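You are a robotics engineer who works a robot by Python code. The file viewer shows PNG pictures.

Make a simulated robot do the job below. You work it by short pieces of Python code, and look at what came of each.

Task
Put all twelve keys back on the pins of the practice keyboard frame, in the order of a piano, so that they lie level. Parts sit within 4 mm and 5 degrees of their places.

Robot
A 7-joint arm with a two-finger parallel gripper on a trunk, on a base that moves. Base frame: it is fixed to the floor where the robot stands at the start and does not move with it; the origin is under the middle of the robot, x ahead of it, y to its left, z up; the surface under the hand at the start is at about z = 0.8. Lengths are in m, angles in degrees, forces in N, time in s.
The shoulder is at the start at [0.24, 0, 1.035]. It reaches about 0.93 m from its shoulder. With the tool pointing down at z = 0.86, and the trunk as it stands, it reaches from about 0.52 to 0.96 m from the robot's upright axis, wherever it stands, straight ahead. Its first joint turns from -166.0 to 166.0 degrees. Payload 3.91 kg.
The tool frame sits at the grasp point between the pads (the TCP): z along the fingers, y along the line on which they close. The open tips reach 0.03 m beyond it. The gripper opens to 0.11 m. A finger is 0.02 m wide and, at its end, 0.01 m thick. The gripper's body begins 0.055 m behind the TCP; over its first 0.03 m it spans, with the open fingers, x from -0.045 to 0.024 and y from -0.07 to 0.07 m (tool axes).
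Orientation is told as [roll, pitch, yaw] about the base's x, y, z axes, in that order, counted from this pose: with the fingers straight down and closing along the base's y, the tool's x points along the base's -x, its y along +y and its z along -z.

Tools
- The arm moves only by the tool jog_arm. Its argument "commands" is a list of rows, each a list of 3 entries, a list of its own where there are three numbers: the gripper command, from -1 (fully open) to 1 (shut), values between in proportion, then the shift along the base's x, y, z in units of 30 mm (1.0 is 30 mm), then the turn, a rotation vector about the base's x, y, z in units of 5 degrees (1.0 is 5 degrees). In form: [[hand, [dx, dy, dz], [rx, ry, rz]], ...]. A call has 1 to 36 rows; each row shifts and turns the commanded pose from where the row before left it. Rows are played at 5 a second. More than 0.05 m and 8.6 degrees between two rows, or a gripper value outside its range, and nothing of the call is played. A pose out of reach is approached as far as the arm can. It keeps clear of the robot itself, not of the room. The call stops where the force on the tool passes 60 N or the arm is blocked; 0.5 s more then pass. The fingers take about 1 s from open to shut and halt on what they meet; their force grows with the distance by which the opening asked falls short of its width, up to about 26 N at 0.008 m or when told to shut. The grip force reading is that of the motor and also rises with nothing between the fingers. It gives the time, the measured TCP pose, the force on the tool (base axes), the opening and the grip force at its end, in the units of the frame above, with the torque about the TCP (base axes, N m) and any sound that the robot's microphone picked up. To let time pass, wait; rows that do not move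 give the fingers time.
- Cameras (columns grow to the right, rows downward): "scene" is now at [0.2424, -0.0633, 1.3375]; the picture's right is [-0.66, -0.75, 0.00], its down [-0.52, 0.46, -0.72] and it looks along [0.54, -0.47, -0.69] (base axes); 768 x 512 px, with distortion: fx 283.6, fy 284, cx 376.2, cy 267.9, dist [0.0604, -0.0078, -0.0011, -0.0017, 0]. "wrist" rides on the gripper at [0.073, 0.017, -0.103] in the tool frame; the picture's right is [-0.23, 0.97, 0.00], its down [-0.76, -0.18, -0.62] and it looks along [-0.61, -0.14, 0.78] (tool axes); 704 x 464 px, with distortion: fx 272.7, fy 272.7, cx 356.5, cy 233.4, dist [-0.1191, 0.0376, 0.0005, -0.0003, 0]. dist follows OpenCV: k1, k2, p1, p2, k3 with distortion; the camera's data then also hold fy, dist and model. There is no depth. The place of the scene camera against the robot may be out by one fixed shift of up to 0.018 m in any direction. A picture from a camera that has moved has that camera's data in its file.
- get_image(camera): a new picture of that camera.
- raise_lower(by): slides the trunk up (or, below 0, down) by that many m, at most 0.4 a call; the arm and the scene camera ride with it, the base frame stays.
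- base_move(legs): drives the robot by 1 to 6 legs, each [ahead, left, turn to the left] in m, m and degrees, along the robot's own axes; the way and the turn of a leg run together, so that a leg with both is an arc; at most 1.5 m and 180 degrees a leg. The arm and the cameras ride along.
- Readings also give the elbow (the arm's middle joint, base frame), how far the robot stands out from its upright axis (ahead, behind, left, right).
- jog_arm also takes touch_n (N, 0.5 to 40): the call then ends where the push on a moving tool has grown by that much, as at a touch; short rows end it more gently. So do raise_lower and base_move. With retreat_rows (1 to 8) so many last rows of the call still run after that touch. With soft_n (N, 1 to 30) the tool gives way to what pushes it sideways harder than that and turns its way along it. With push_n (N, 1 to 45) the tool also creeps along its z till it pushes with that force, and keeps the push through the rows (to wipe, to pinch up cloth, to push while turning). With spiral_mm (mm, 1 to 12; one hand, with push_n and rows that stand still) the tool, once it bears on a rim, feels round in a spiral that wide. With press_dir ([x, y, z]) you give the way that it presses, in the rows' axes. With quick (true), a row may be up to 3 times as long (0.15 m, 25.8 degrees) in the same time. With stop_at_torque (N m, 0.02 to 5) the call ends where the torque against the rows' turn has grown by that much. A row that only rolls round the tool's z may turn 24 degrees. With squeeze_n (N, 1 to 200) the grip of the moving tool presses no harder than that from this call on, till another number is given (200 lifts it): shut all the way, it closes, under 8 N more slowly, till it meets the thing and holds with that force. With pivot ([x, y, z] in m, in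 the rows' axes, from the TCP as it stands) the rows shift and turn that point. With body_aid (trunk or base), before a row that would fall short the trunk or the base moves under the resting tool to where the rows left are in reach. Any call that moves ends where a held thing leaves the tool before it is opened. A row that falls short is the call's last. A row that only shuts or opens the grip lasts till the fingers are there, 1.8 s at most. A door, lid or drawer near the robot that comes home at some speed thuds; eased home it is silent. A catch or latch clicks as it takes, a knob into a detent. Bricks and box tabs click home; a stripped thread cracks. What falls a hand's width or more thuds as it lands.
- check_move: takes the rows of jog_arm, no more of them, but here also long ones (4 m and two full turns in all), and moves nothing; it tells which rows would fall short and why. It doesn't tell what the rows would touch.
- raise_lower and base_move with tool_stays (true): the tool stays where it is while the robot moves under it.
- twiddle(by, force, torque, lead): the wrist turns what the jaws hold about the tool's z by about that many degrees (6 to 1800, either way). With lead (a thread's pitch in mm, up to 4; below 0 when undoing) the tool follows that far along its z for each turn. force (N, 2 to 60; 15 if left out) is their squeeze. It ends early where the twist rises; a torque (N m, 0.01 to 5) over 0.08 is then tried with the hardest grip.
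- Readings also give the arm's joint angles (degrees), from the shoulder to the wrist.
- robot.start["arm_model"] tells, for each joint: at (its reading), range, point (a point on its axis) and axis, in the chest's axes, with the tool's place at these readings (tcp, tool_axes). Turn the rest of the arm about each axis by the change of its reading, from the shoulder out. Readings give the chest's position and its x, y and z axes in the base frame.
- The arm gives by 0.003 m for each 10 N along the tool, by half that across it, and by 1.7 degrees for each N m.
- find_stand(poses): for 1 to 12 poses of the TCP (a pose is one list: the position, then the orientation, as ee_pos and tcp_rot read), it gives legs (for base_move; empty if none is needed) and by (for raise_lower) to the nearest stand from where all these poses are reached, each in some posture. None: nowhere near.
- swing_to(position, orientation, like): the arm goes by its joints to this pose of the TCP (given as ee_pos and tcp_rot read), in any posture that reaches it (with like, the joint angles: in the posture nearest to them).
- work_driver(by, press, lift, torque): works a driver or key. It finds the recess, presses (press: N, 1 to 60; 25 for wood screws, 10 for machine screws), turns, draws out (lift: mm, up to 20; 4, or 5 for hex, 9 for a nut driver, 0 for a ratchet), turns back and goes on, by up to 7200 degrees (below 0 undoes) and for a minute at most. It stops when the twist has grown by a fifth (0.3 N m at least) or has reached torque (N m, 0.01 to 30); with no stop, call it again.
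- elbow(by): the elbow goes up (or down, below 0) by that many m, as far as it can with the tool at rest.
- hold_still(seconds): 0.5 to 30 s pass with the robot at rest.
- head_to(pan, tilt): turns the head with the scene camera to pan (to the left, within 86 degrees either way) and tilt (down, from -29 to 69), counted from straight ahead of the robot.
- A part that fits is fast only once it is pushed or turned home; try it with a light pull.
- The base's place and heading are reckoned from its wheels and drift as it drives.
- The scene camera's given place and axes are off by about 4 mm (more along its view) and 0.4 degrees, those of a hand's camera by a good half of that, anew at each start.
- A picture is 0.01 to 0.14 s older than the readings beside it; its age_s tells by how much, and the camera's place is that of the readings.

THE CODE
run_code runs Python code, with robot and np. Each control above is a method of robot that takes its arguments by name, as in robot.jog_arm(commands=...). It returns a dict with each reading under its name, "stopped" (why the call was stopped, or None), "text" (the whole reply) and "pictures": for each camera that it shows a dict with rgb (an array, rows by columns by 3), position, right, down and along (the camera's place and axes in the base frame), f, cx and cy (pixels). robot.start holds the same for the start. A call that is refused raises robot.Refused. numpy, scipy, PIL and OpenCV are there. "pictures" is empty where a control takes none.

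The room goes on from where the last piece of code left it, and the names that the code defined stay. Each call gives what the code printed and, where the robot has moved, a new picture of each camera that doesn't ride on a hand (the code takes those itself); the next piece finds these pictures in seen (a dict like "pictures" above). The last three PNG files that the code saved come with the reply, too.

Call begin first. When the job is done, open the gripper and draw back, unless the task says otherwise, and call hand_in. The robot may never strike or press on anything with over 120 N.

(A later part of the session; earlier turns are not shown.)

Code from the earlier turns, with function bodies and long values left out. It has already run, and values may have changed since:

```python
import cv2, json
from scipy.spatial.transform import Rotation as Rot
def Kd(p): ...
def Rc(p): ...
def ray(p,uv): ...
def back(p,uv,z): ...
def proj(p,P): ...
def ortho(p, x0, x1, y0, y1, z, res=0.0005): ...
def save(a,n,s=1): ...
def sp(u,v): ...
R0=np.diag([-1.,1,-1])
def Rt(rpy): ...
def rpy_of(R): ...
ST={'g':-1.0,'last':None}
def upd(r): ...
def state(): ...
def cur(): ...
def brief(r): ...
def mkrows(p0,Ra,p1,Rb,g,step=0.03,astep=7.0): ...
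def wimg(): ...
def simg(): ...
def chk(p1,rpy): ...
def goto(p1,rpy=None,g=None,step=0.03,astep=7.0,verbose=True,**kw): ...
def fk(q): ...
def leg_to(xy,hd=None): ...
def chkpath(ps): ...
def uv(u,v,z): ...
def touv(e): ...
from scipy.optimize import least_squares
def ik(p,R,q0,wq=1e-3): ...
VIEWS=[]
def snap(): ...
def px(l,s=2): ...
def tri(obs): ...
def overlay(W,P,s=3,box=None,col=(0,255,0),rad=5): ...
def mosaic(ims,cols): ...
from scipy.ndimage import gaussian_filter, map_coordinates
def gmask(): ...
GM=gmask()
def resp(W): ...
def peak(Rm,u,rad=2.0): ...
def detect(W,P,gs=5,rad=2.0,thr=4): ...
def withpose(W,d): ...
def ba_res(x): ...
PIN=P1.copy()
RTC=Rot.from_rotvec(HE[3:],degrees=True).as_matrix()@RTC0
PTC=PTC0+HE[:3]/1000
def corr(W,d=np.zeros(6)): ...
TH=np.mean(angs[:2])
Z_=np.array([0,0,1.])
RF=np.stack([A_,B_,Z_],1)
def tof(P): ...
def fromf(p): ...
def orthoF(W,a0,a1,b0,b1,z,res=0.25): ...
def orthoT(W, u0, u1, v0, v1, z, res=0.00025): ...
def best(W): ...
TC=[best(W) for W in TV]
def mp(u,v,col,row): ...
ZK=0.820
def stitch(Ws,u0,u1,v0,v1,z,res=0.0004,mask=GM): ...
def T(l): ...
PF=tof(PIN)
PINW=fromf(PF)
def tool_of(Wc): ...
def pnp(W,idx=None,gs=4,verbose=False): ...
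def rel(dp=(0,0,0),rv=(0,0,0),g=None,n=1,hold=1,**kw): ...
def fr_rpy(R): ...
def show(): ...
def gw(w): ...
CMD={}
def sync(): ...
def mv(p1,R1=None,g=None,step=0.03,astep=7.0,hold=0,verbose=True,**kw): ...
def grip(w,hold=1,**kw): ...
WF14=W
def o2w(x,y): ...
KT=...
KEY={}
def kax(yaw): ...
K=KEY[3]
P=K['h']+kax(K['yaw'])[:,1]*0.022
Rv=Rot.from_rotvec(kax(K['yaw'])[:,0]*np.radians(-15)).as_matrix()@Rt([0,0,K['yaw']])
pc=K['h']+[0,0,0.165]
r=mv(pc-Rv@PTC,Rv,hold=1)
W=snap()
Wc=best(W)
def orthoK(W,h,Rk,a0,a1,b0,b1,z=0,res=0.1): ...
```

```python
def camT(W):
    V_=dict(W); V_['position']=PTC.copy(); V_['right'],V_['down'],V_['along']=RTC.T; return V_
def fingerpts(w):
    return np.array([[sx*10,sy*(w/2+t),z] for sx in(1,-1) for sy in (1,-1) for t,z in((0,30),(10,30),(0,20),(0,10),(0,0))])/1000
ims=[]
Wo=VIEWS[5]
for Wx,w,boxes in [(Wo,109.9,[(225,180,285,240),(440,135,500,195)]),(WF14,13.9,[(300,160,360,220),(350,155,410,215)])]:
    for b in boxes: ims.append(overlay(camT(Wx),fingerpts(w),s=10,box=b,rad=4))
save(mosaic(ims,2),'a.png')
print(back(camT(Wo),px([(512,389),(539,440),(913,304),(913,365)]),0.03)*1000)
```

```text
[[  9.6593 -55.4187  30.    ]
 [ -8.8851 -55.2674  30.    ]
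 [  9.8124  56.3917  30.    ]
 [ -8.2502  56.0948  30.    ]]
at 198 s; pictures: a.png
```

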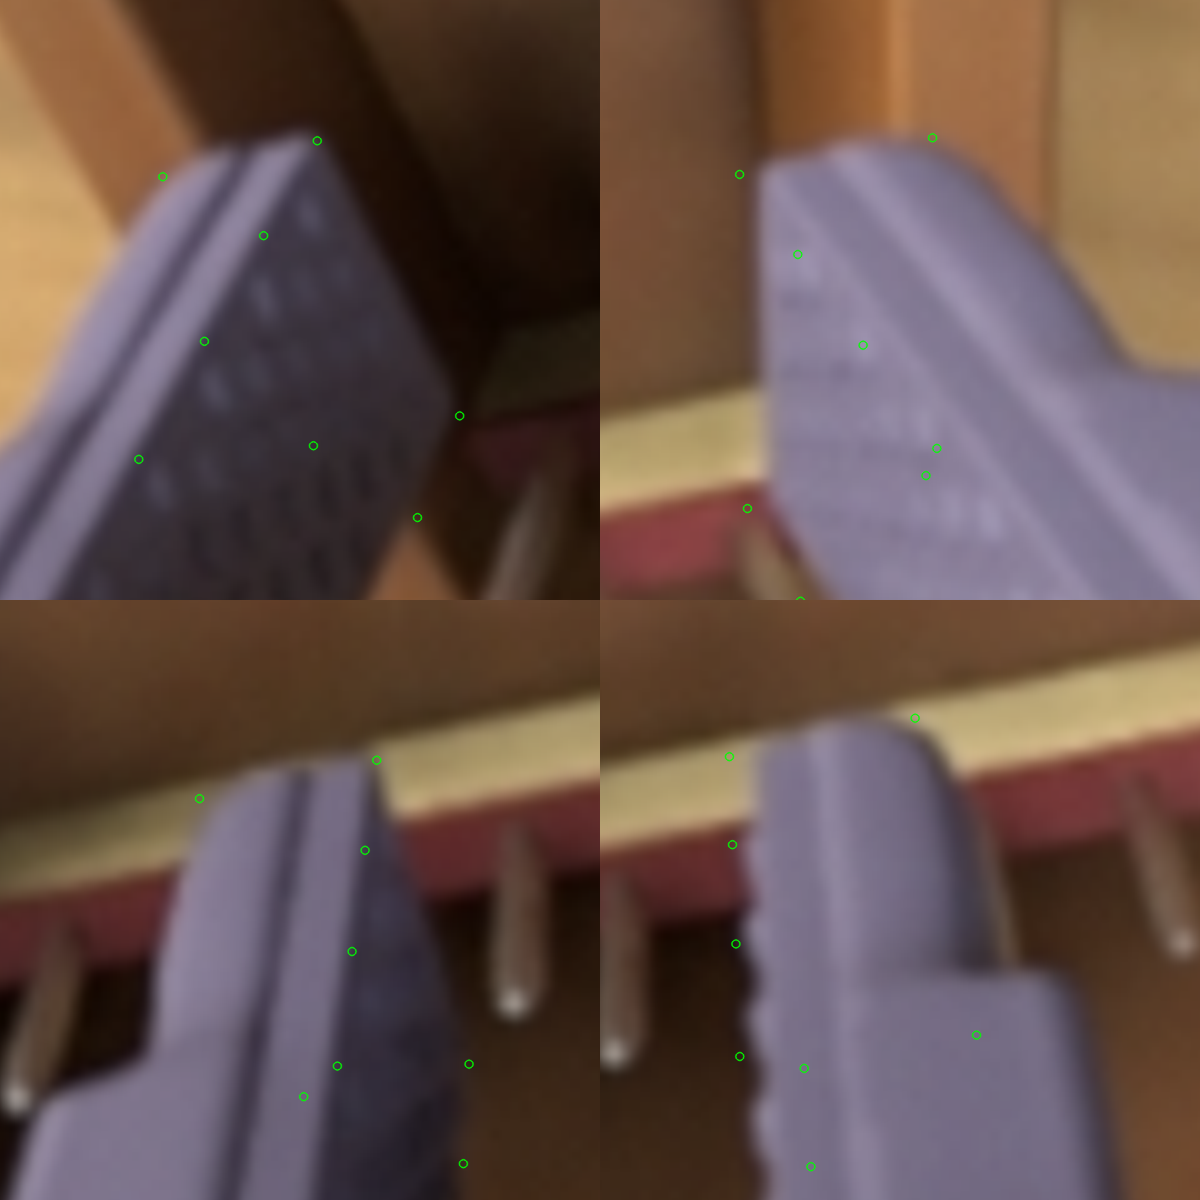

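```python
ZK=0.822; YF=0.45e-3  # finger centre in tool y
for k in KEY: KEY[k]['h'][2]=ZK
def hole_tmpl(res=0.1,wa=10.0,wb=12.0):
    a=np.arange(-wa/2,wa/2+1e-6,res); b=np.arange(-wb/2,wb/2+1e-6,res); Bm,Am=np.meshgrid(b,a,indexing='ij')
    t=1.0-((np.abs(Am)<2.1)&(np.abs(Bm)<3.7)); return gaussian_filter(t,0.35/res).astype(np.float32)
HT=hole_tmpl()
def find_hole(W,h,Rk,rng=5):
    o=orthoK(W,h,Rk,-5-rng,5+rng+0.05,-6-rng-0.05,6+rng,0,0.1)
    g=o[...,0].astype(np.float32); m=cv2.matchTemplate(g,HT,cv2.TM_CCOEFF_NORMED); _,v,_,(ix,iy)=cv2.minMaxLoc(m)
    return np.array([ix*0.1-rng,rng-iy*0.1]),v
def kimg(W,h,Rk,a=(-20,20),b=(-70,40),res=0.125,wd=13.0):
    o=orthoK(W,h,Rk,a[0],a[1],b[0],b[1],0,res).copy()
    f=lambda x,y:(int(round((x-a[0])/res)),int(round((b[1]-y)/res)))
    cv2.rectangle(o,f(-2.1,3.7),f(2.1,-3.7),(255,0,0),1)
    for x in(-wd/2,wd/2):
        for y in np.arange(b[0],b[1],10): cv2.line(o,f(x,y),f(x,y+3),(255,0,0),1)
    return o
K=KEY[10]; Rk=kax(K['yaw'])
P=K['h']-Rk[:,1]*0.027
r=mv(CMD['p']+[0,0,0.04],[0,0,74],g=gw(28),verbose=False)
r=mv(P+[0,0,0.08],[0,0,K['yaw']-180],verbose=False); r=mv(P+[0,0,0.055],hold=1)
W=snap(); Wc=best(W); d,v=find_hole(Wc,K['h'],Rk); print(d,v); K['h']=K['h']+Rk[:,:2]@d/1000
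save(W['rgb'],'a.png',2); save(kimg(Wc,K['h'],Rk,(-35,35),(-60,70)),'b.png')
```

```text
t=202.0 pos=[0.7964, -0.5723, 0.8769] rot=[0.2, -0.2, 73.5] F=[-0.2, -0.1, 0.1] M=[0.02, 0.0, -0.01] w=0.0281 ff=0.1 stop=None
[0.9 0.6] 0.9676788449287415
at 202 s; pictures: scene, a.png, b.png
```

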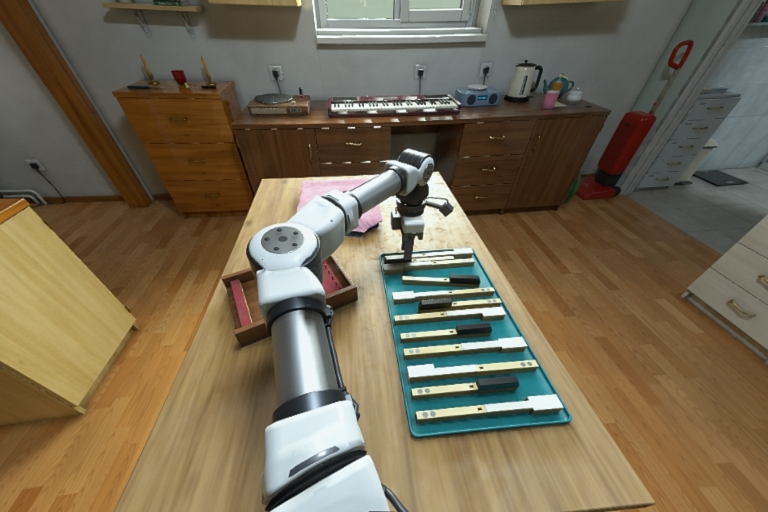

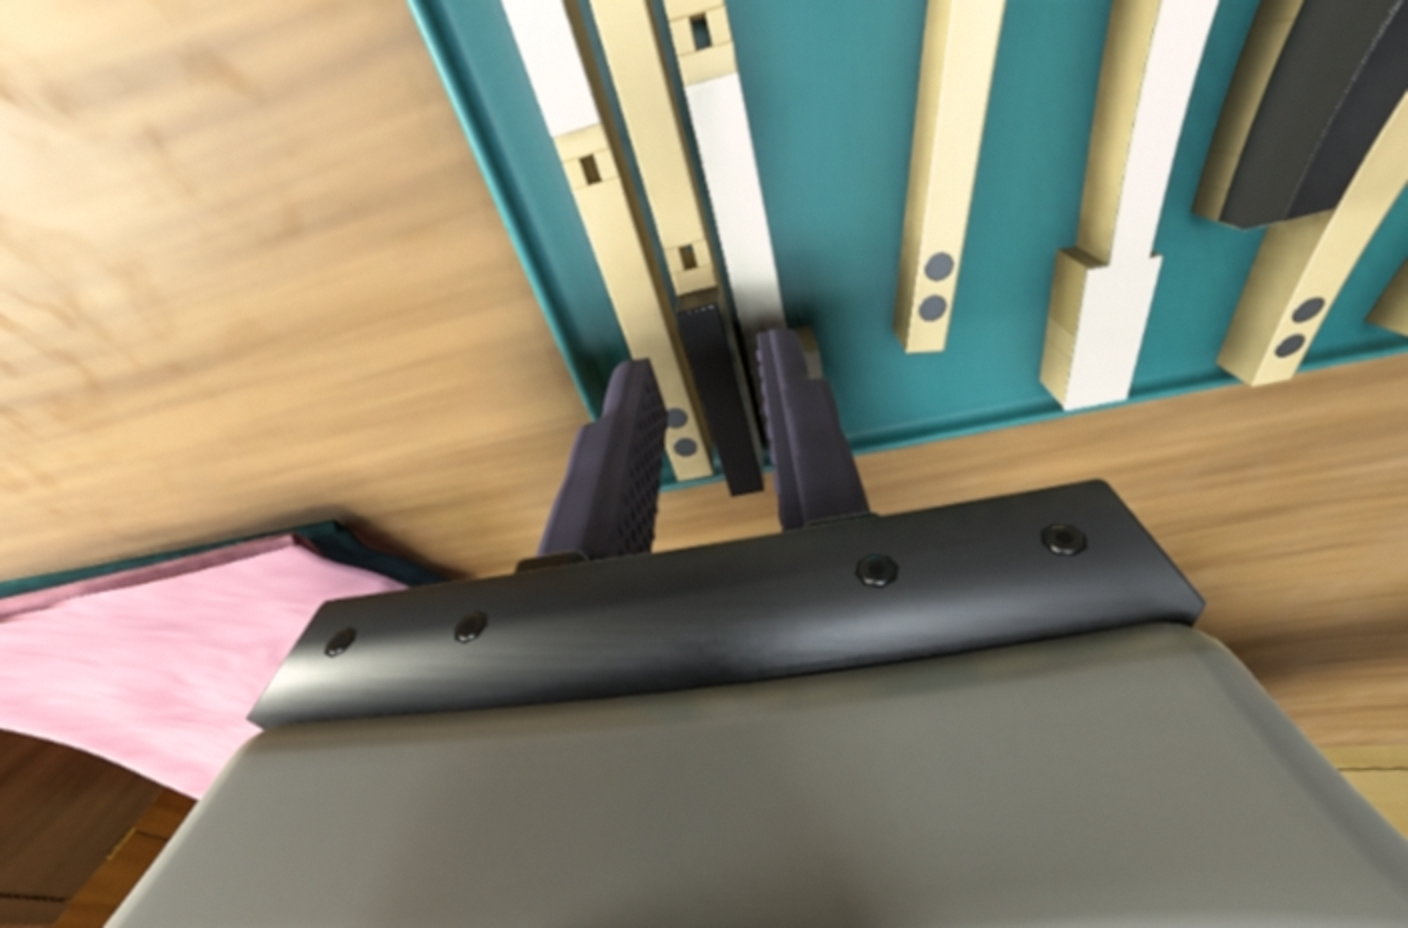

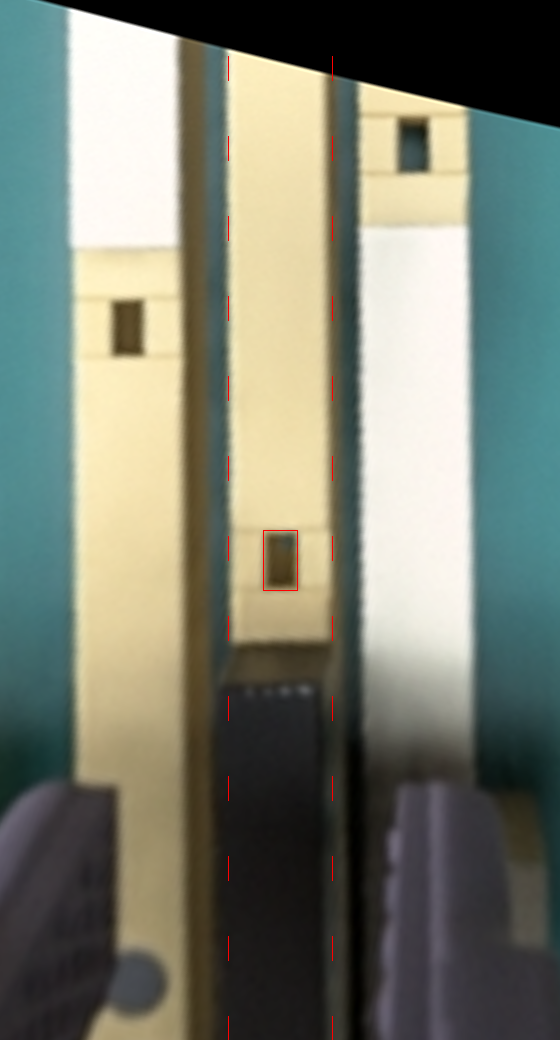

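```python
def tcp_for(P,R): return P-R@np.array([0,YF,0])
pt,_=tool_of(Wc); off=CMD['p']-pt; print(off)
Rg=Rt([0,0,K['yaw']-180+0.2]); P=tcp_for(K['h']-Rk[:,1]*0.027,Rg)+np.r_[off[:2]*0.7,0]
r=mv(P+[0,0,0.047],Rg,verbose=False)
r=mv(P+[0,0,0.033],step=0.004,touch_n=4)
r=grip(0,hold=2,squeeze_n=20); print(brief(r))
r=mv(CMD['p']+[0,0,0.012],step=0.004)
r=mv(CMD['p']+[0,0,0.05],step=0.015,hold=2)
W=snap(); save(W['rgb'],'a.png',2)
```

```text
[0.0011 0.001  0.0002]
t=204.2 pos=[0.7958, -0.5726, 0.8535] rot=[0.3, -0.2, 73.5] F=[-0.7, -0.6, 0.1] M=[-0.01, 0.01, -0.02] w=0.0281 ff=0.1 stop=None
t=205.4 pos=[0.7958, -0.5727, 0.8533] rot=[0.3, -0.2, 73.5] F=[-0.2, -0.6, 0.9] M=[-0.03, 0.01, 0.0] w=0.0115 ff=16.4 stop=None
t=206.5 pos=[0.7975, -0.5715, 0.867] rot=[0.3, -0.2, 73.5] F=[-0.9, -0.1, -0.6] M=[0.02, -0.02, 0.0] w=0.0115 ff=17.0 stop=None
t=207.8 pos=[0.7965, -0.5718, 0.9162] rot=[0.3, -0.2, 73.5] F=[0.3, -0.4, -0.2] M=[0.03, 0.02, -0.02] w=0.0115 ff=16.8 stop=None
at 208 s; pictures: scene, a.png
```

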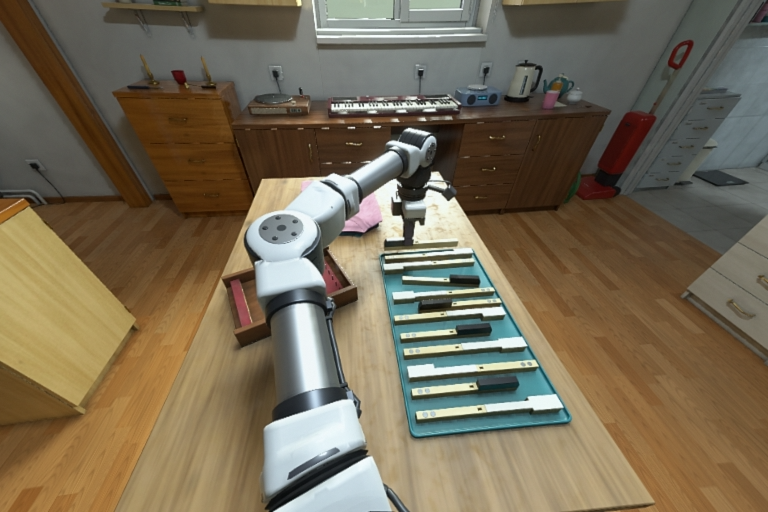

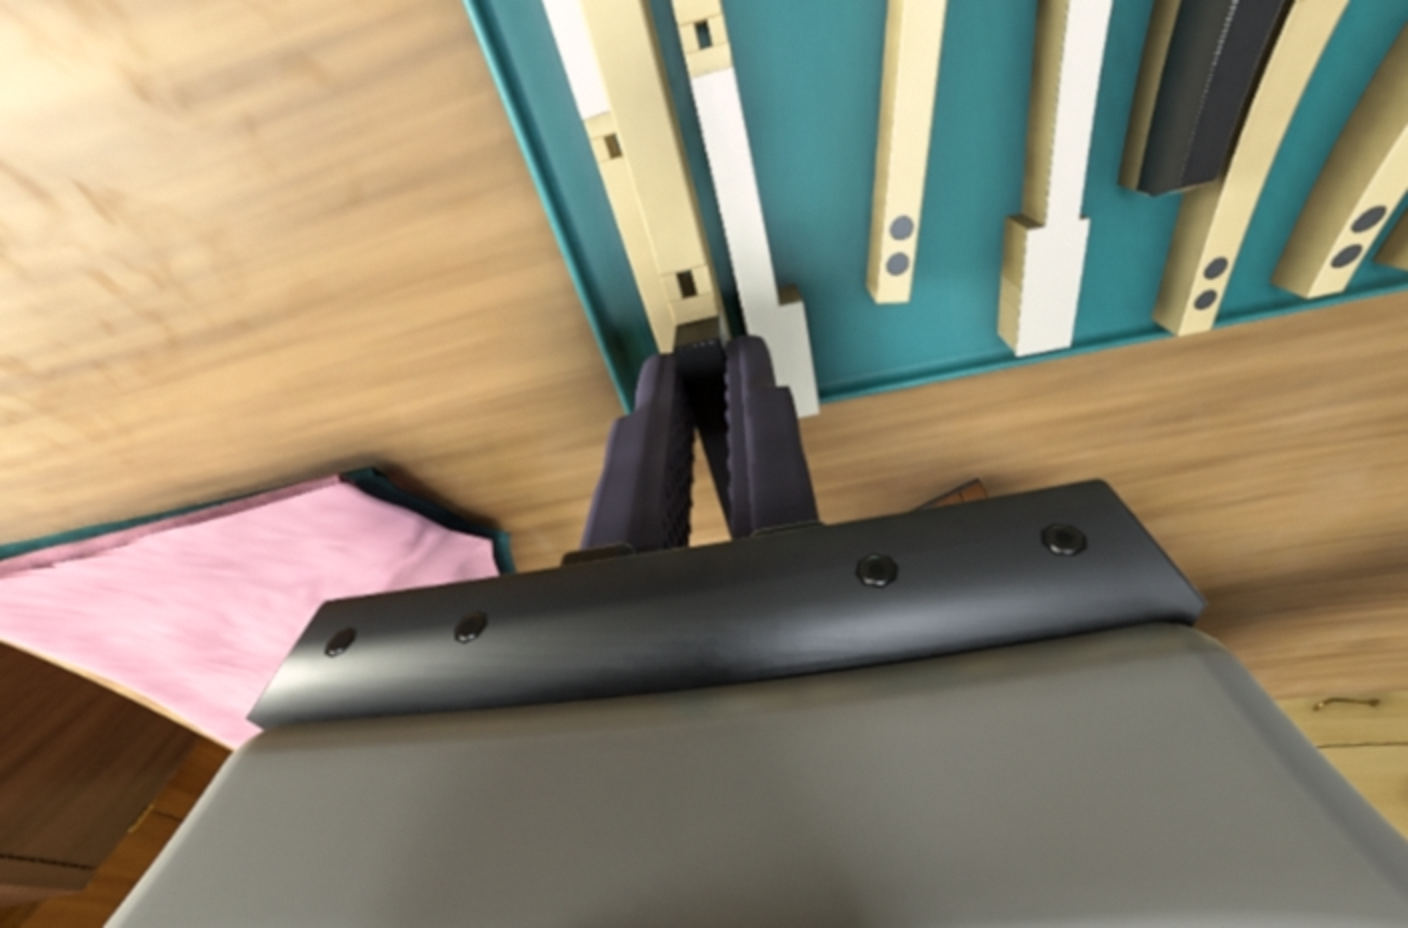

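```python
r=mv(uv(0.45,0.30,0.95),[0,0,130])
r=mv(uv(0.25,0.45,0.95),[0,0,245]); print(r['joint angles'])
r=mv(uv(0.25,0.45,0.858),hold=1,step=0.02)
r=mv(uv(0.25,0.45,0.8485),step=0.001,touch_n=2.5)
r=grip(30,hold=2); print(brief(r))
r=mv(CMD['p']+[0,0,0.06],step=0.02,hold=1)
W=snap(); save(W['rgb'],'a.png',2)
pt,Rtl=tool_of(best(W)); KEY[10]=dict(h=np.r_[(pt+Rtl[:,0]*0.027)[:2],0.818],yaw=65.0)
Rk=kax(65); d,v=find_hole(best(W),KEY[10]['h'],Rk); print(d,v); KEY[10]['h']=KEY[10]['h']+Rk[:,:2]@d/1000
save(kimg(best(W),KEY[10]['h'],Rk,(-35,35),(-60,70),wd=12.3),'b.png')
```

```text
t=210.5 pos=[0.7167, -0.5328, 0.949] rot=[0.1, -0.3, 130.1] F=[0.2, 0.4, -1.1] M=[0.03, 0.01, -0.02] w=0.0115 ff=16.1 stop=None
t=214.4 pos=[0.5691, -0.3306, 0.9493] rot=[-0.2, -0.4, -115.3] F=[-0.7, 0.1, -0.4] M=[-0.02, 0.05, -0.02] w=0.0115 ff=16.1 stop=None
[-76.0, 109.3, 76.8, 131.7, 66.6, 86.4, -139.1]
t=216.0 pos=[0.5688, -0.3291, 0.8583] rot=[0.2, -0.3, -115.3] F=[-0.3, 0.4, -0.5] M=[0.01, -0.01, 0.01] w=0.0115 ff=15.8 stop=None
   !! stopped in row 10: the force on the tool changed by as much as was asked; the commanded pose now lies on the row's line, as far along as the tool got
t=218.7 pos=[0.5697, -0.3306, 0.851] rot=[0.2, -0.2, -115.3] F=[-0.1, -0.2, 0.9] M=[0.04, -0.04, 0.0] w=0.0115 ff=16.2 stop=stopped in row 10: the force on the tool changed by as much as was asked; the commanded pose now lies on the row's line, as far along as the tool got
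t=220.1 pos=[0.5698, -0.3306, 0.8511] rot=[0.2, -0.2, -115.3] F=[-0.3, 0.3, -0.3] M=[0.01, 0.02, -0.03] w=0.0298 ff=0.1 stop=None
t=221.3 pos=[0.5689, -0.3307, 0.9115] rot=[0.3, -0.2, -115.3] F=[-0.2, -0.5, 0.3] M=[-0.01, -0.01, 0.0] w=0.0298 ff=0.1 stop=None
[ 1.6 -1.1] 0.964509904384613
at 222 s; pictures: scene, a.png, b.png
```

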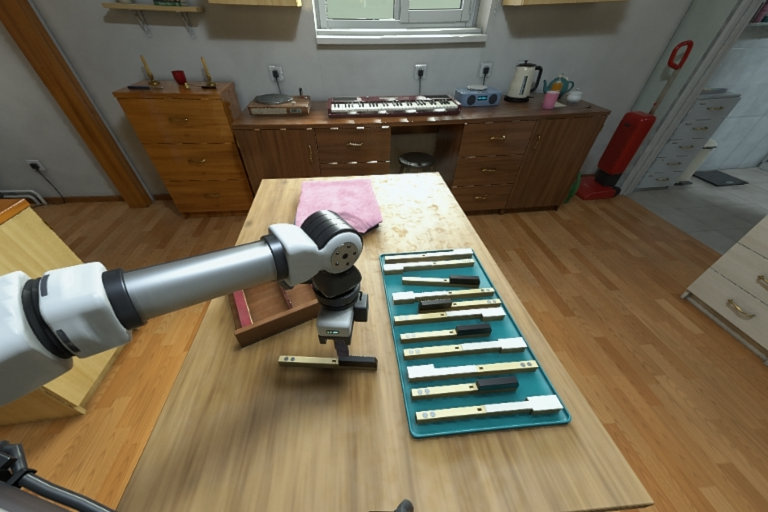

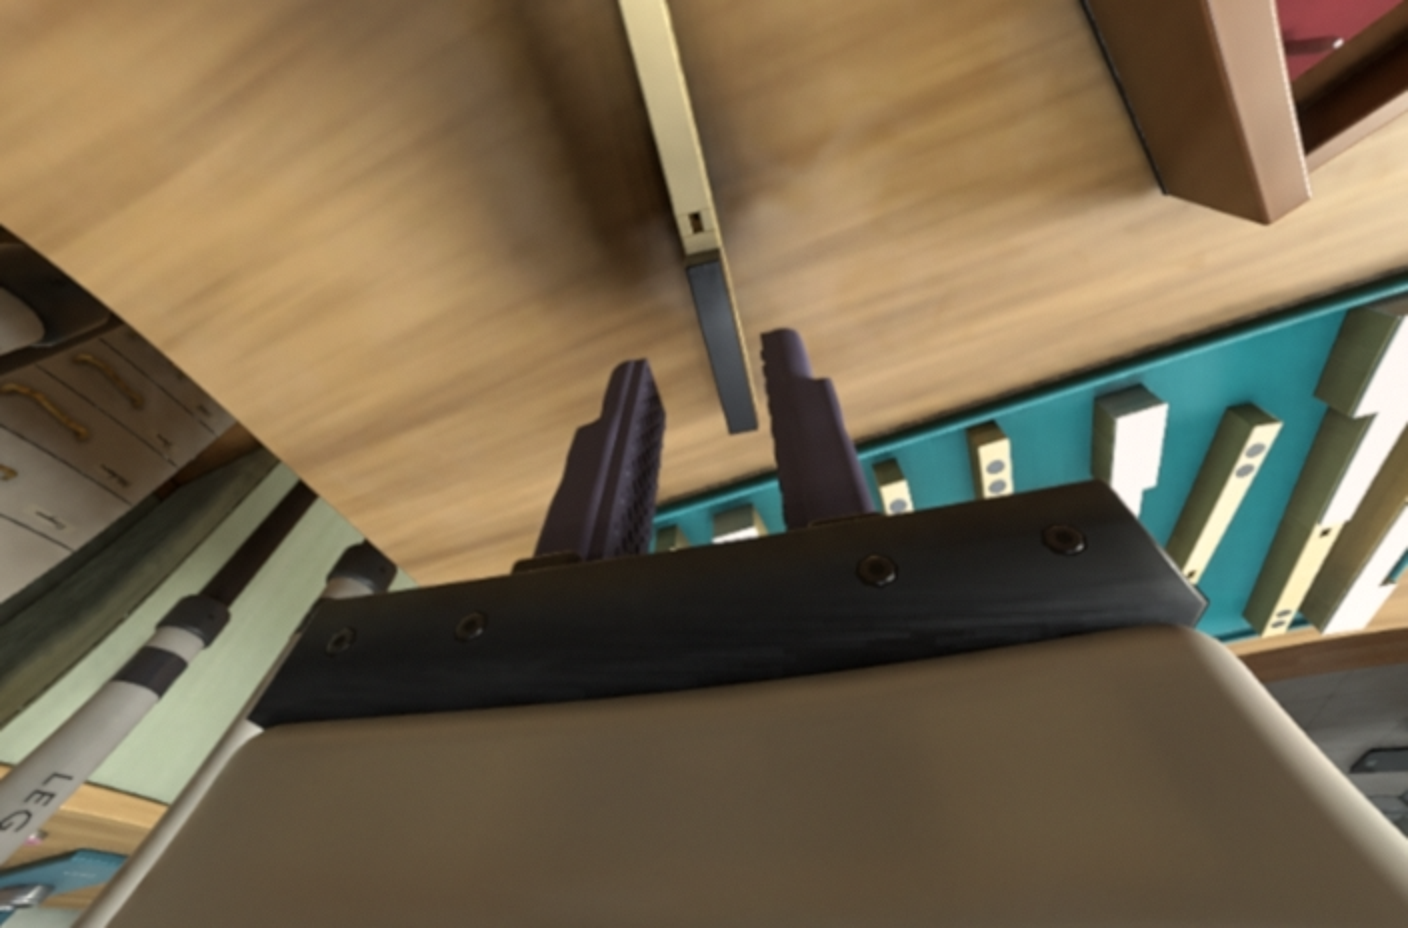

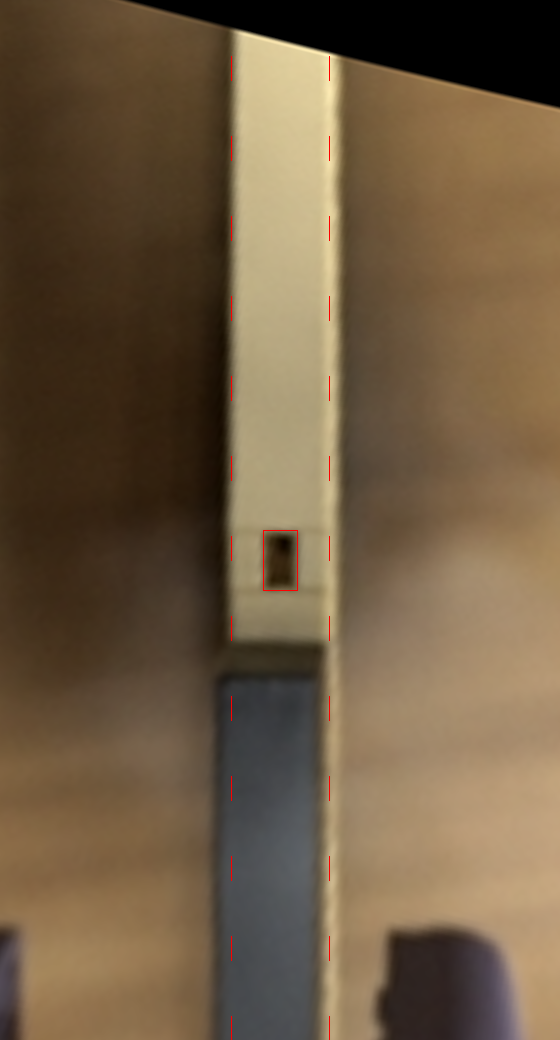

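```python
GB=0.022
def yaw_now(): return rpy_of(CMD['R'])[2]
def pre(k,opening=26,show=True):
    K=KEY[k]; Rk=kax(K['yaw']); Rg=Rt([0,0,K['yaw']]); P=tcp_for(K['h']+Rk[:,1]*GB,Rg)
    r=mv(P+[0,0,0.09],Rg,g=gw(opening),verbose=False)
    if r['bad']: raise RuntimeError('approach')
    r=mv(P+[0,0,0.05],hold=1,verbose=False)
    W=snap(); Wc=best(W); d,v=find_hole(Wc,K['h'],Rk,6); print('hole',d,round(v,3),'q',W['q'])
    if v<0.8: raise RuntimeError('hole not found')
    K['h']=K['h']+Rk[:,:2]@d/1000; pt,Rtl=tool_of(Wc); K['off']=CMD['p']-pt; K['W']=Wc
    K['roff']=Rot.from_matrix(CMD['R']@Rtl.T).as_rotvec(degrees=True); print('off',K['off']*1000,K['roff'])
    if show: save(kimg(Wc,K['h'],Rk,(-35,35),(-60,70)),'pre.png')
def pick(k,d=5.0,sq=26):
    K=KEY[k]; Rk=kax(K['yaw']); Rg=Rt([0,0,K['yaw']]); P=tcp_for(K['h']+Rk[:,1]*GB,Rg)+K['off']*[1,1,0.6]
    Rg=Rot.from_rotvec(K['roff'],degrees=True).as_matrix()@Rg
    r=mv(P+[0,0,0.036],Rg,verbose=False)
    r=mv(P+[0,0,0.030-d/1000],step=0.003,touch_n=3,hold=1)
    if r['bad']: raise RuntimeError('touched on the way down')
    r=grip(0,hold=2,squeeze_n=sq); print(brief(r))
    W=snap(); pt,Rtl=tool_of(best(W)); HOLD.clear(); HOLD.update(k=k,d=30-(pt[2]-K['h'][2])*1000,W0=W,Rpick=Rtl); print('depth',HOLD['d'],rpy_of(Rtl))
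    r=mv(CMD['p']+[0,0,0.012],step=0.004,verbose=False)
    r=mv(CMD['p']+[0,0,0.07],step=0.015,hold=1)
HOLD={}
RKT=np.stack([[0,-1,0],[-1,0,0],[0,0,-1.]],1)
def edge(W,h,Rk,a0,bs,z=0,ch=2,sgn=1,rng=1.5):
    out=[]
    for b in bs:
        o=orthoK(W,h,Rk,a0-rng-1,a0+rng+1,b-2,b+2,z,0.05).astype(float)
        pr=(o[...,ch] if ch is not None else o.mean(2)).mean(0); g=sgn*np.gradient(gaussian_filter(pr,3))[20:-20]
        i=g.argmax(); out.append((b,a0-rng+i*0.05,g[i]*20))
    return np.array(out)
r=mv(CMD['p']+[0,0,0.04],verbose=False); r=mv(uv(0.40,0.30,0.95),[0,0,150],verbose=False)
pre(11); pick(11)
W=snap(); Wt=camT(W); h=np.array([GB,YF,0.030-HOLD['d']/1000]); d,v=find_hole(Wt,h,RKT,3); print(d,v); h=h+RKT[:,:2]@d/1000
print(edge(Wt,h,RKT,-6.75,np.arange(-48,-12,5),sgn=1)); print(edge(Wt,h,RKT,6.75,np.arange(-48,-12,5),sgn=-1))
save(W['rgb'],'a.png',2); save(mosaic([kimg(camT(HOLD['W0']),h,RKT,(-25,25),(-60,40),0.1,13.5),kimg(Wt,h,RKT,(-25,25),(-60,40),0.1,13.5)],2),'b.png')
```

```text
hole [-0.9 -0.1] 0.984 q [-13.9  93.6  89.3  56.2  87.5  92.6  46.2]
off [-0.9165 -0.3288 -0.6826] [-0.0839  0.1603 -0.1687]
t=232.1 pos=[0.806, -0.609, 0.8472] rot=[-0.1, -0.1, 74.2] F=[0.0, 0.1, -0.3] M=[-0.02, 0.02, 0.03] w=0.0254 ff=0.0 stop=None
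t=233.1 pos=[0.8059, -0.609, 0.8469] rot=[-0.1, -0.1, 74.2] F=[0.3, 0.0, -0.6] M=[0.0, -0.04, -0.01] w=0.0124 ff=26.3 stop=None
depth 5.692971571334944 [-0.1513 -0.0767 74.2783]
   !! stopped in row 4: the held thing left the tool; the commanded pose is now the measured one
t=235.9 pos=[0.8059, -0.6116, 0.8924] rot=[-0.1, -0.1, 74.3] F=[-0.1, 0.2, -0.3] M=[0.0, 0.03, 0.0] w=0.0 ff=20.3 stop=stopped in row 4: the held thing left the tool; the commanded pose is now the measured one
[2.8 1.2] 0.38765522837638855
[[-48.      -6.45     0.7388]
 [-43.      -7.65     1.0328]
 [-38.      -6.85     1.6372]
 [-33.      -8.05     0.1811]
 [-28.      -7.9      0.4402]
 [-23.      -7.8      1.0459]
 [-18.      -6.1     28.5106]
 [-13.      -6.1     90.5186]]
[[-48.       8.2     25.5004]
 [-43.       8.2     25.0012]
 [-38.       8.2     22.918 ]
 [-33.       8.2     23.015 ]
 [-28.       8.2     25.5926]
 [-23.       8.2     20.3413]
 [-18.       8.2     18.4567]
 [-13.       8.2     14.9465]]
at 237 s; pictures: scene, pre.png, a.png, b.png
```

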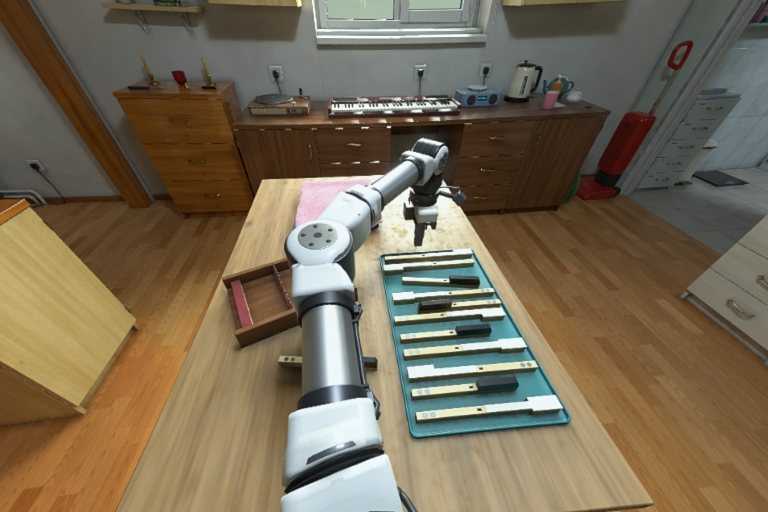

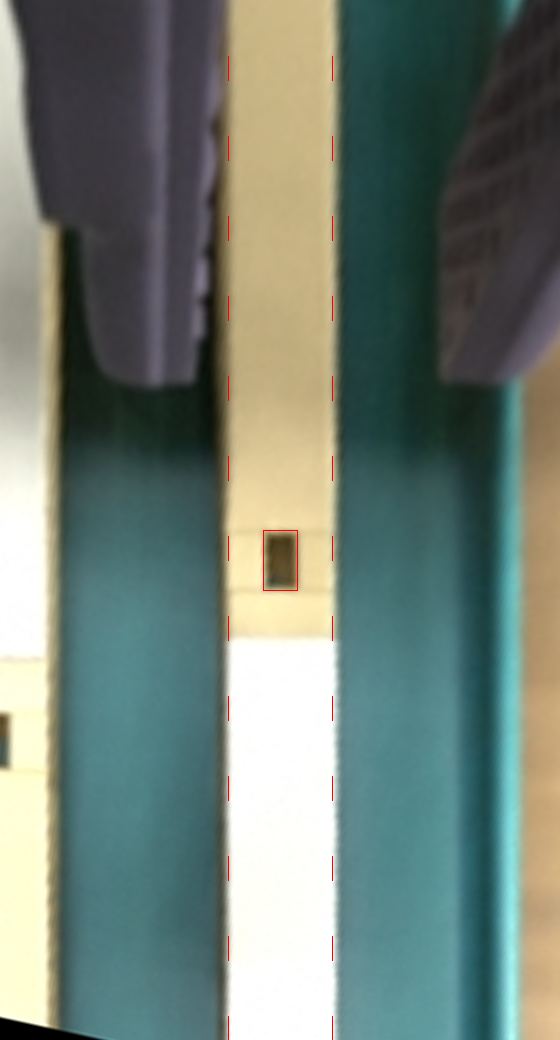

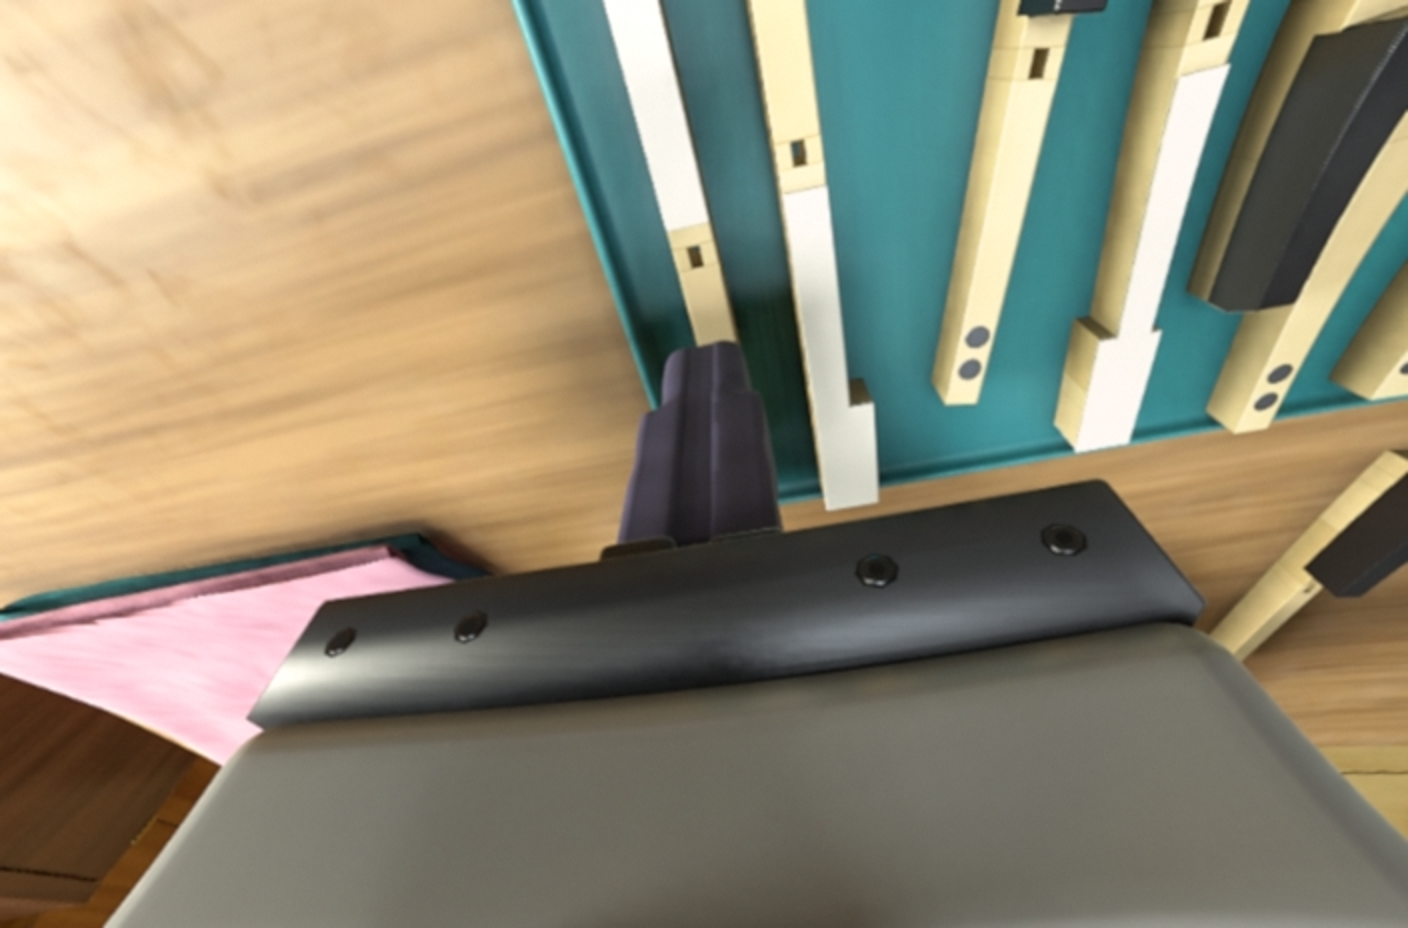

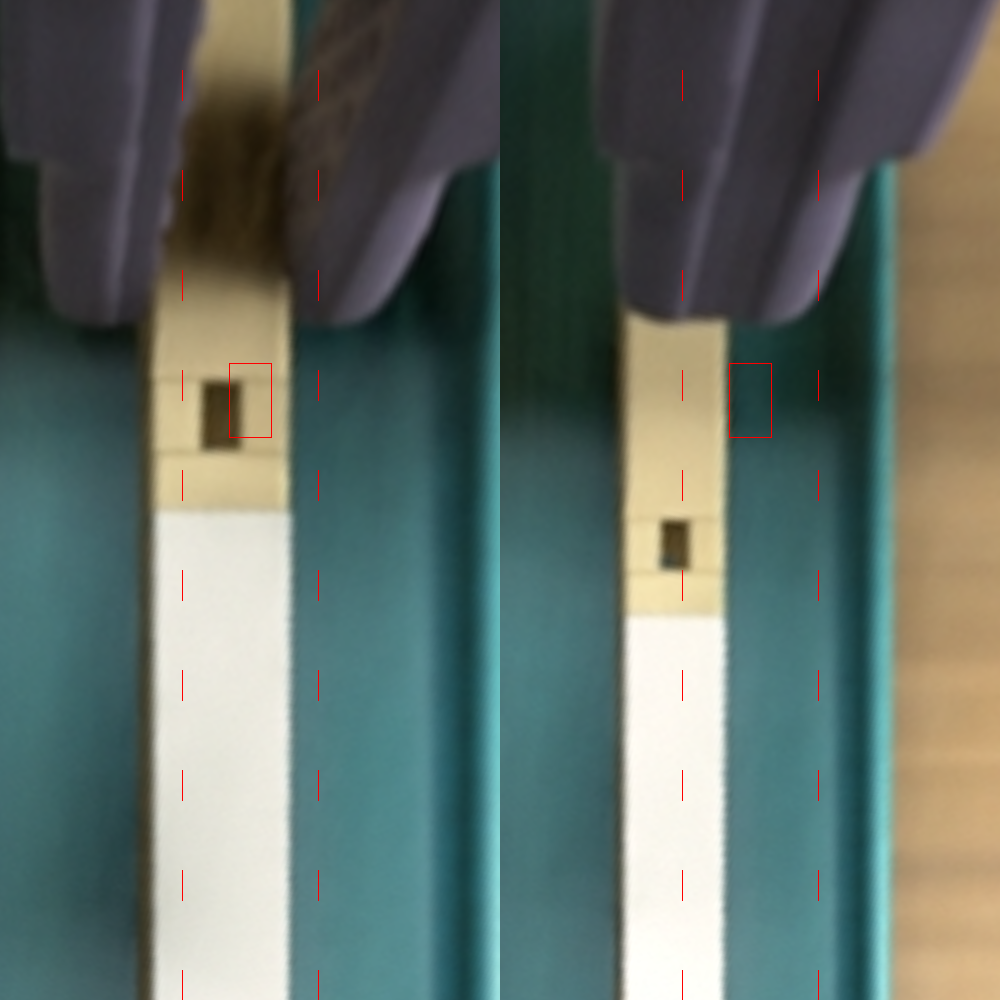

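```python
grip(26)
TO=[]
KT0={k:dict(h=np.r_[o2w(*KT[k][0])[:2],0.821],yaw=np.degrees(np.arctan2(*(o2w(*KT[k][1])-o2w(*KT[k][0]))[1::-1]))) for k in KT}
for i,Wc in enumerate(TC):
    for k,K in KT0.items():
        u=proj(Wc,K['h'])[0]; dv=K['h']-Wc['position']
        if not(12<u[0]<692 and 12<u[1]<300) or GM[int(u[1]),int(u[0])] or np.hypot(*dv[:2])>0.16: continue
        Rk=kax(K['yaw']); d,v=find_hole(Wc,K['h'],Rk,3)
        if v>0.9: TO.append((i,k,proj(Wc,K['h']+Rk[:,:2]@d/1000)[0]))
print(len(TO))
def f(x):
    z=0.821+x[0]/1000; out=[x[25:].reshape(-1,6)/np.array([.45,.45,.45,.04,.04,.04])]
    Ws=[withpose(W,x[25+6*i:31+6*i]) for i,W in enumerate(TC)]
    for i,k,u in TO: out.append((proj(Ws[i],np.r_[KT0[k]['h'][:2]+x[1+2*k:3+2*k]/1000,z])[0]-u)/0.25)
    return np.concatenate([o.ravel() for o in out])
s=least_squares(f,np.zeros(25+6*len(TC)),loss='soft_l1'); print('key top z',821+s.x[0],np.median(np.abs(s.fun[66:]))*0.25, np.sqrt(np.linalg.pinv(s.jac.T@s.jac)[0,0]))
print(s.x[1:25].reshape(-1,2))
```

```text
35
key top z 819.8765286409049 0.05465091606438932 0.39135974273603424
[[-0.3773  0.7286]
 [-0.1126  0.7209]
 [-0.1739  0.1124]
 [ 0.1267 -0.2982]
 [-0.052  -0.6039]
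 [-0.1424 -0.4986]
 [-0.1207 -0.6724]
 [-0.4368 -0.2634]
 [-0.3822  0.0545]
 [-0.18   -0.2531]
 [ 0.0333  0.0436]
 [ 0.0184  0.4147]]
at 238 s; pictures: scene
```

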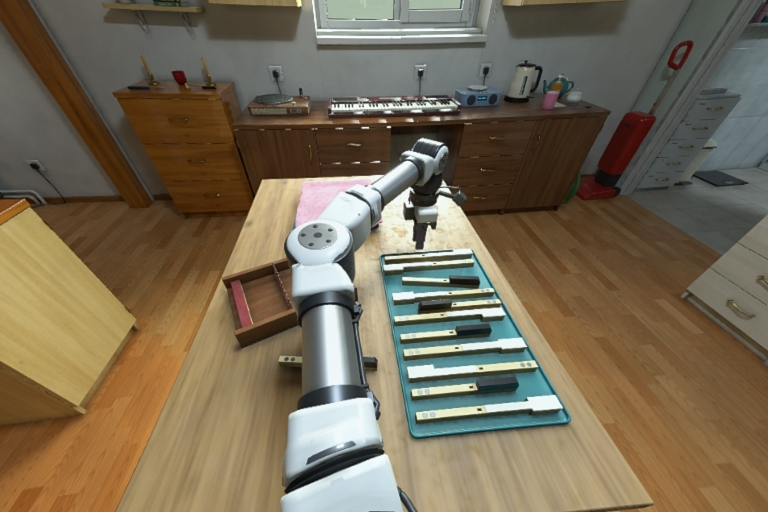

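```python
ZK=0.820
for k in KEY:
    if k!=10: KEY[k]['h']=np.r_[KT0[k]['h'][:2]+s.x[1+2*k:3+2*k]/1000,ZK]
KEY[10]['h'][2]=0.817
pre(11,opening=3)
K=KEY[11]; Rk=kax(K['yaw']); P=tcp_for(K['h']+Rk[:,1]*GB,CMD['R'])+K['off']
mv(P+[0,0,0.035],verbose=False)
def probe(n,dz=0.0006,fmax=5):
    for i in range(n):
        mv(CMD['p']-[0,0,dz],verbose=False,hold=1); r=robot.hold_still(seconds=1.0); W=snap()
        print(round(CMD['p'][2]*1000,1),round(tool_of(best(W))[0][2]*1000,1),r['contact_force'],r['moment'])
        if r['contact_force'][2]>fmax: break
probe(12)
mv(CMD['p']+[0,0,0.03],verbose=False);
```

```text
hole [-0.4  0.1] 0.983 q [-14.   93.6  89.8  56.6  87.2  92.2  45.9]
off [0.9687 1.2253 0.0181] [-0.0611  0.1306 -0.087 ]
854.4 853.8 [-0.3, 0.6, 0.2] [-0.01, 0.02, -0.02]
853.8 853.3 [0.4, -0.3, 0.1] [-0.01, 0.0, 0.01]
853.2 853.3 [0.5, 0.5, 0.0] [-0.01, 0.04, 0.01]
852.6 853.3 [0.1, 0.7, -0.3] [0.0, -0.03, -0.04]
852.0 851.9 [0.0, -0.5, 0.2] [0.0, -0.01, -0.03]
851.4 851.9 [0.9, -0.2, 0.7] [-0.01, 0.02, 0.0]
850.8 851.9 [0.8, 0.4, 2.7] [-0.03, -0.01, 0.01]
850.2 851.9 [0.4, -1.0, 4.4] [-0.01, 0.02, -0.01]
849.6 851.9 [-0.2, 0.2, 3.7] [0.01, 0.01, 0.04]
849.0 851.9 [0.6, -0.5, 5.0] [0.01, 0.04, 0.0]
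848.4 851.8 [0.5, 0.0, 7.4] [0.03, 0.01, 0.01]
at 264 s; pictures: scene, pre.png
```

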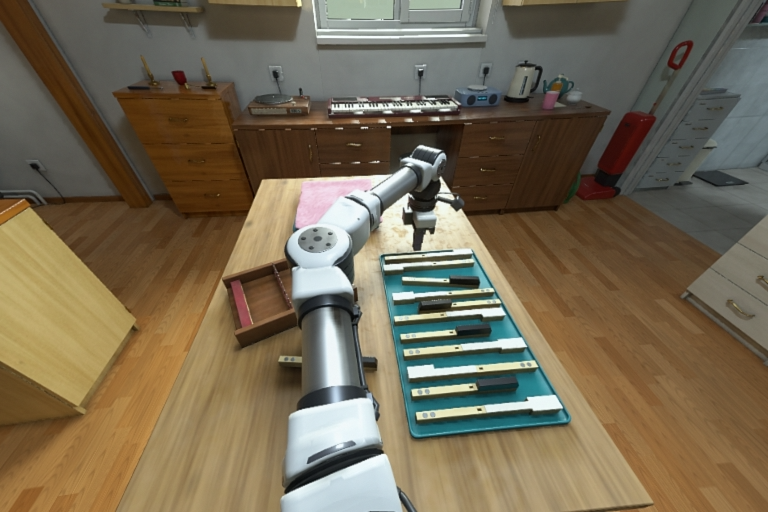

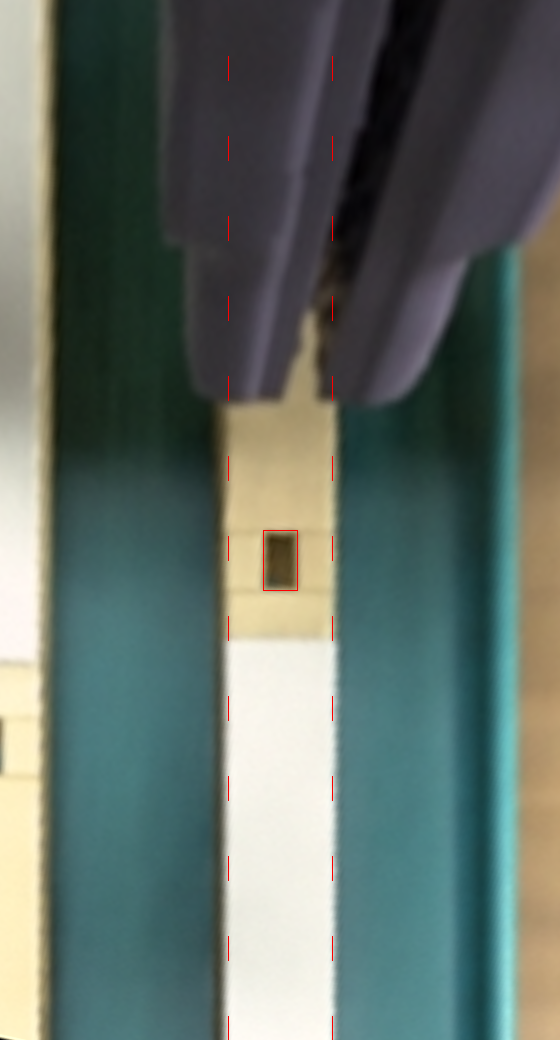

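```python
TIP=0.032
def grasp(k,d=10.0,sq=20,gb=None):
    gb=GB if gb is None else gb
    K=KEY[k]; Rk=kax(K['yaw']); Rg=Rt([0,0,K['yaw']]); P=tcp_for(K['h']+Rk[:,1]*gb,Rg)+K['off']*[1,1,0.6]
    Rg=Rot.from_rotvec(K['roff'],degrees=True).as_matrix()@Rg
    r=mv(P+[0,0,TIP+0.005],Rg,verbose=False)
    r=mv(P+[0,0,TIP-d/1000],step=0.003,touch_n=3,hold=1,verbose=False)
    if r['bad']: raise RuntimeError('touched on the way down')
    r=grip(0,hold=2,squeeze_n=sq); print(brief(r))
    W=snap(); pt,Rtl=tool_of(best(W)); HOLD.clear(); HOLD.update(k=k,d=(TIP-(pt[2]-K['h'][2]))*1000,W0=W,Rpick=Rtl,gb=gb); print('depth',round(HOLD['d'],2),rpy_of(Rtl))
def inhand(W,wd=13.5,verbose=True):
    Wt=camT(W); h=np.array([HOLD['gb'],YF,TIP-HOLD['d']/1000]); d,v=find_hole(Wt,h,RKT,3); h=h+RKT[:,:2]@d/1000
    bs=np.arange(-46,-12,4); e1=edge(Wt,h,RKT,-wd/2,bs,sgn=1); e2=edge(Wt,h,RKT,wd/2,bs,sgn=-1)
    c=np.polyfit(bs,(e1[:,1]+e2[:,1])/2,1); wv=np.polyfit(bs,e2[:,1]-e1[:,1],1)
    if verbose: print('hole',d.round(2),round(v,2),'centre line a0=%.2f yaw=%.2f'%(c[1],-np.degrees(c[0])),'width %.2f..%.2f'%(np.polyval(wv,-12),np.polyval(wv,-46)),'w',W['w'])
    return h,c
pre(11); grasp(11,10,20); inhand(HOLD['W0'])
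r=mv(CMD['p']+[0,0,0.004],step=0.002); W=snap(); inhand(W)
robot.hold_still(seconds=4); W=snap(); h,c=inhand(W)
save(mosaic([kimg(camT(HOLD['W0']),h,RKT,(-25,25),(-60,40),0.1,13.5),kimg(camT(W),h,RKT,(-25,25),(-60,40),0.1,13.5)],2),'pre.png')
```

```text
hole [0.5 0.6] 0.982 q [-14.1  93.8  90.   56.8  87.   92.   45.8]
off [0.2495 0.8704 0.2735] [-0.042   0.1998 -0.1153]
t=269.5 pos=[0.8064, -0.6083, 0.841] rot=[0.1, 0.2, 73.8] F=[0.3, -1.1, 0.5] M=[0.04, -0.02, -0.02] w=0.0126 ff=17.5 stop=None
depth 9.99 [ 0.2282  0.2856 73.9458]
hole [ 0.2 -0.1] 0.98 centre line a0=0.12 yaw=0.07 width 13.80..13.63 w 0.0126
t=270.8 pos=[0.8061, -0.6076, 0.8462] rot=[0.1, 0.2, 73.9] F=[-0.1, 0.0, -0.6] M=[-0.01, 0.01, -0.01] w=0.0126 ff=17.1 stop=None
hole [ 0.2 -0.1] 0.98 centre line a0=0.14 yaw=-0.01 width 13.81..13.66 w 0.0126
hole [ 0.1 -0.2] 0.98 centre line a0=0.22 yaw=0.00 width 13.78..13.68 w 0.0126
at 276 s; pictures: scene, pre.png
```

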